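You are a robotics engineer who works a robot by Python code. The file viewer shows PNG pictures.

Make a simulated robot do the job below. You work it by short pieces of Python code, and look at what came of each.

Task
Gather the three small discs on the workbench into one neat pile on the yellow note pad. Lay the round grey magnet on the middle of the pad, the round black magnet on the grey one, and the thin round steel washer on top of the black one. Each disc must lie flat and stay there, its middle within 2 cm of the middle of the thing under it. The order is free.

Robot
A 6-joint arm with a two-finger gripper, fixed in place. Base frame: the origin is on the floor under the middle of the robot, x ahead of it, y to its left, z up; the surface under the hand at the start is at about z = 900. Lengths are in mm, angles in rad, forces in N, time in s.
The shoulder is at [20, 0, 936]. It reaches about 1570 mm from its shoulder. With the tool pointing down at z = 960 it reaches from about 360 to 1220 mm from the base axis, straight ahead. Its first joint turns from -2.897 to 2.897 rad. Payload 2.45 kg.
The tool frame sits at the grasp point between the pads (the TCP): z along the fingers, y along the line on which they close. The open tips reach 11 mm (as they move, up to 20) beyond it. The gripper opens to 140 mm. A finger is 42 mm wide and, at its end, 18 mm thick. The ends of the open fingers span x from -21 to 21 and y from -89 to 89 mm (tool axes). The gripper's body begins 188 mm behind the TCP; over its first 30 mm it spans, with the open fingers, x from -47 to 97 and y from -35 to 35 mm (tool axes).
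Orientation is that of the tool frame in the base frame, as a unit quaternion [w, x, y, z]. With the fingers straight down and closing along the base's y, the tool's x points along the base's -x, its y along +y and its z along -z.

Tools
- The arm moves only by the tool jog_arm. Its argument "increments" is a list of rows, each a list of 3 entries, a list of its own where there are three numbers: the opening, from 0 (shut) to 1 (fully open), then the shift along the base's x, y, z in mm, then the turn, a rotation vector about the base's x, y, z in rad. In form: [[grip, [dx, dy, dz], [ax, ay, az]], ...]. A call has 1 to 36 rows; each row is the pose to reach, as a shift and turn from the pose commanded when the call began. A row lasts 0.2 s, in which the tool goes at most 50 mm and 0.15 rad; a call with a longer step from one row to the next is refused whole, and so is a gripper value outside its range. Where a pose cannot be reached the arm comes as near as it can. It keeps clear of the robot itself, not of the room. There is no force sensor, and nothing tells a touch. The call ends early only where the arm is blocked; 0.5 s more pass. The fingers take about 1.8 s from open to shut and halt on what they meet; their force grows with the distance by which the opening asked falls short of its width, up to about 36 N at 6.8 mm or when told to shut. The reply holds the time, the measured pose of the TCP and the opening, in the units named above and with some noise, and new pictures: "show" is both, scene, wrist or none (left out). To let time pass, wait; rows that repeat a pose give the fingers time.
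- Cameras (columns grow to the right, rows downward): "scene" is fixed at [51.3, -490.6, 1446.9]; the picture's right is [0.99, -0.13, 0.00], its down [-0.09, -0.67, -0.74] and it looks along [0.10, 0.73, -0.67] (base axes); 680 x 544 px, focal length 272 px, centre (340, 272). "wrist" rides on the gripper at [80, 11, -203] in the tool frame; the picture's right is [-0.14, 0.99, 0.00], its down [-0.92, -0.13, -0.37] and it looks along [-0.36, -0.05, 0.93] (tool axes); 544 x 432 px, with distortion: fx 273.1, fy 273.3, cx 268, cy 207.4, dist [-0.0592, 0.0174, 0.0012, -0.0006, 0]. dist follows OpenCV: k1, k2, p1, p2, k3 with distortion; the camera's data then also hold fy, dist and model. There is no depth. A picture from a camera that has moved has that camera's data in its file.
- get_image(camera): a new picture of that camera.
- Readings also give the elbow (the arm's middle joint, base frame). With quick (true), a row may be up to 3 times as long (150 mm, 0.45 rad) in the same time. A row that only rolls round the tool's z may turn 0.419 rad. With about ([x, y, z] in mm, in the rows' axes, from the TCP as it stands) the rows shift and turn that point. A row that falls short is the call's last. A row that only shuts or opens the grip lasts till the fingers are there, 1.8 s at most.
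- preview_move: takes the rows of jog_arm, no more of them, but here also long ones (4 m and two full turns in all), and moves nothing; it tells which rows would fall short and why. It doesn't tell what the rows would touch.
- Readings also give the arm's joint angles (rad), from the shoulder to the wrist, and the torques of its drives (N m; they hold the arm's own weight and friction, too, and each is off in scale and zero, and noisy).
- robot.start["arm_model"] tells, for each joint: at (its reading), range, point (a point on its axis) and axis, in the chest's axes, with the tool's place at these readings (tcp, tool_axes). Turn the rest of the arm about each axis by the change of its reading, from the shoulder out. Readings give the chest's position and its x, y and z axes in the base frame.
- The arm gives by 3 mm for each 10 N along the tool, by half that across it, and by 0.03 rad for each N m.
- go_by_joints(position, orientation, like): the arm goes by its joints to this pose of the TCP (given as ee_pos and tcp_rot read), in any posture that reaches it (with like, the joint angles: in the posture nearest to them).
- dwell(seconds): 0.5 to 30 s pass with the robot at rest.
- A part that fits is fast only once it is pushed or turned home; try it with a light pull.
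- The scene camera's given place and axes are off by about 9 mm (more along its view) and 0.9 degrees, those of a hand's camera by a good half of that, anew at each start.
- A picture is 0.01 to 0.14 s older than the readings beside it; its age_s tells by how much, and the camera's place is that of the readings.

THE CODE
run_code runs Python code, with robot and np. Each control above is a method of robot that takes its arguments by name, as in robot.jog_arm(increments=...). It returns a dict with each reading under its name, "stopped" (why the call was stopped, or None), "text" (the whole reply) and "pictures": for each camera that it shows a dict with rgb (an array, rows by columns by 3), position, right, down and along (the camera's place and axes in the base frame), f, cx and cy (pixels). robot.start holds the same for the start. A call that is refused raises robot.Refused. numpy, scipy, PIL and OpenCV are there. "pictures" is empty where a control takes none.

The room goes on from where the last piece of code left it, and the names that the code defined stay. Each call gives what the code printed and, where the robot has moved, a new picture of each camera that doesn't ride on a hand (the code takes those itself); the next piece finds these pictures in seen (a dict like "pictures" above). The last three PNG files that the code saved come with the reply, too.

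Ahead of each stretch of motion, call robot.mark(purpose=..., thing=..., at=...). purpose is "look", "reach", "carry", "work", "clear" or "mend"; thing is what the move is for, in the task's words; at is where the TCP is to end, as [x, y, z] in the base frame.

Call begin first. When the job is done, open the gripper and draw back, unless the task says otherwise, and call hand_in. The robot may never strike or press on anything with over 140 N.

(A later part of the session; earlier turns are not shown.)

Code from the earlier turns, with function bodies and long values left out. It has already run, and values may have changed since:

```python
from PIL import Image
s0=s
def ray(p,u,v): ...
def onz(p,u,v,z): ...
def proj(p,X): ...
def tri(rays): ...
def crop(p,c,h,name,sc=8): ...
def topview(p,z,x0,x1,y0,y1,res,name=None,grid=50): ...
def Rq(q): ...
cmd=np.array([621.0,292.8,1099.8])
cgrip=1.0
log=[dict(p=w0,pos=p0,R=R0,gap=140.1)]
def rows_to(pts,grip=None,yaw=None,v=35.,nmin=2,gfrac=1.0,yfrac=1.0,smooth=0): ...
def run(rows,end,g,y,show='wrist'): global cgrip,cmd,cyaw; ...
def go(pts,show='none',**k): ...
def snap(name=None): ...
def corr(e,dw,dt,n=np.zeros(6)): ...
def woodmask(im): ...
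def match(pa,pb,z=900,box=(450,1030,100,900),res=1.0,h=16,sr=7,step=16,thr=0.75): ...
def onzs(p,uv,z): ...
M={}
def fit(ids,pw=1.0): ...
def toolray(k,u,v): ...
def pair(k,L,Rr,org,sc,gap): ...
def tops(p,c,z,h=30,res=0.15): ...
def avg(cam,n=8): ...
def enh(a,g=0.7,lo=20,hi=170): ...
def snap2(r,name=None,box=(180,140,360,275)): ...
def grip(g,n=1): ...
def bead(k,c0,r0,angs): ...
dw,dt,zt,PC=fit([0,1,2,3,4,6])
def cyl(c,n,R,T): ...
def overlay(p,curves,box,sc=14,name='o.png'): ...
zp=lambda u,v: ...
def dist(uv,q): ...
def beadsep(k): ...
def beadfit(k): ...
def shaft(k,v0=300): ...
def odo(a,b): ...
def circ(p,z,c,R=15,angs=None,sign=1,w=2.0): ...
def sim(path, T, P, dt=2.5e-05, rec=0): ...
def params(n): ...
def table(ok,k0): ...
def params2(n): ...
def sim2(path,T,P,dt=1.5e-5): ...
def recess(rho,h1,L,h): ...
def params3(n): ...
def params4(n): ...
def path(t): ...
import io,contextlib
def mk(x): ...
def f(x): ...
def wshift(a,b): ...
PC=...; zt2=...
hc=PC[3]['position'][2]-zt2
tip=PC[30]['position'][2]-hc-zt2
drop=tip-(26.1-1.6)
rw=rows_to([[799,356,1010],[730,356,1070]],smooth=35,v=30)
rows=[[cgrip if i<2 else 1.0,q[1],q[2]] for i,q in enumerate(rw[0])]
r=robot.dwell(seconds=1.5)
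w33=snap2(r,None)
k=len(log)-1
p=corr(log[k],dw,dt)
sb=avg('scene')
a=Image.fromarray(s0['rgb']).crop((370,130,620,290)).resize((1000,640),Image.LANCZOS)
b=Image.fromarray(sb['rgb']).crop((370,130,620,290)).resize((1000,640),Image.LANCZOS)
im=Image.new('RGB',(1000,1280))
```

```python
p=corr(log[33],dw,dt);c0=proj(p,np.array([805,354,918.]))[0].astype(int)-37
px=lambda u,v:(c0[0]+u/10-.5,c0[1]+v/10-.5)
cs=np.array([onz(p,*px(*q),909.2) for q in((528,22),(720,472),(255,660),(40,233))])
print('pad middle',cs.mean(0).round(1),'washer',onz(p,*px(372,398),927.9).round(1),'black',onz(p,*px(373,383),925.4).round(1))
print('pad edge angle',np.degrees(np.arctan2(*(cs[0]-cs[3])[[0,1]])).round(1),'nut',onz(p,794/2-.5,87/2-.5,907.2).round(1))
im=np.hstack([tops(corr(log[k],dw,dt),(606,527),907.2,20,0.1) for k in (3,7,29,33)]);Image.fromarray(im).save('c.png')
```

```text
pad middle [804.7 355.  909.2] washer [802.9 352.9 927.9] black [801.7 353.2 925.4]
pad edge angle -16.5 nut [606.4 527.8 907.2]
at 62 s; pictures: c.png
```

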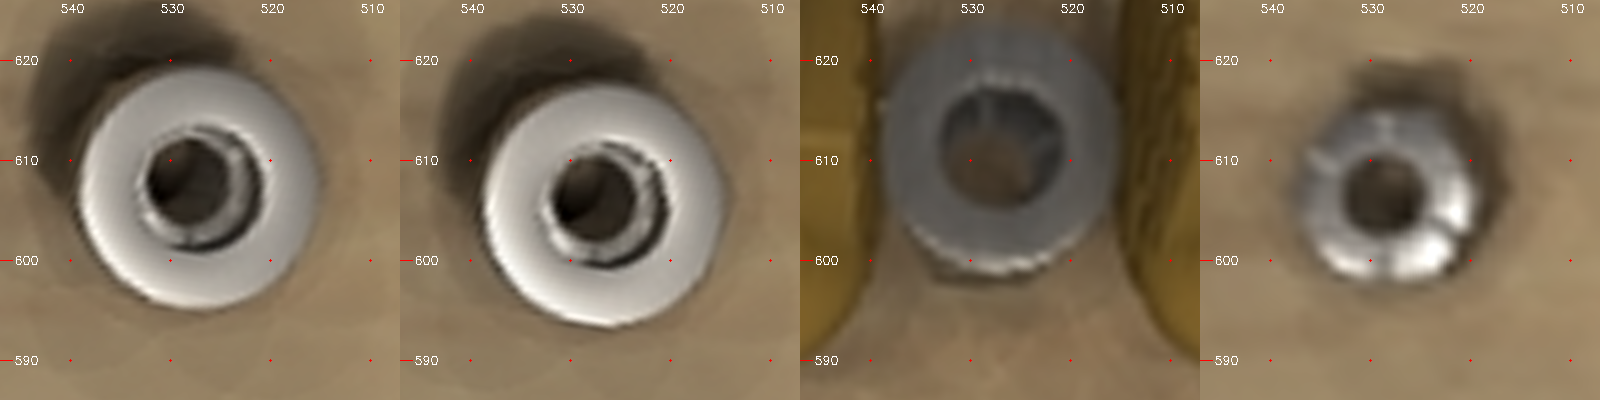

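Request:
hand_in()

```text
Handed in.
```

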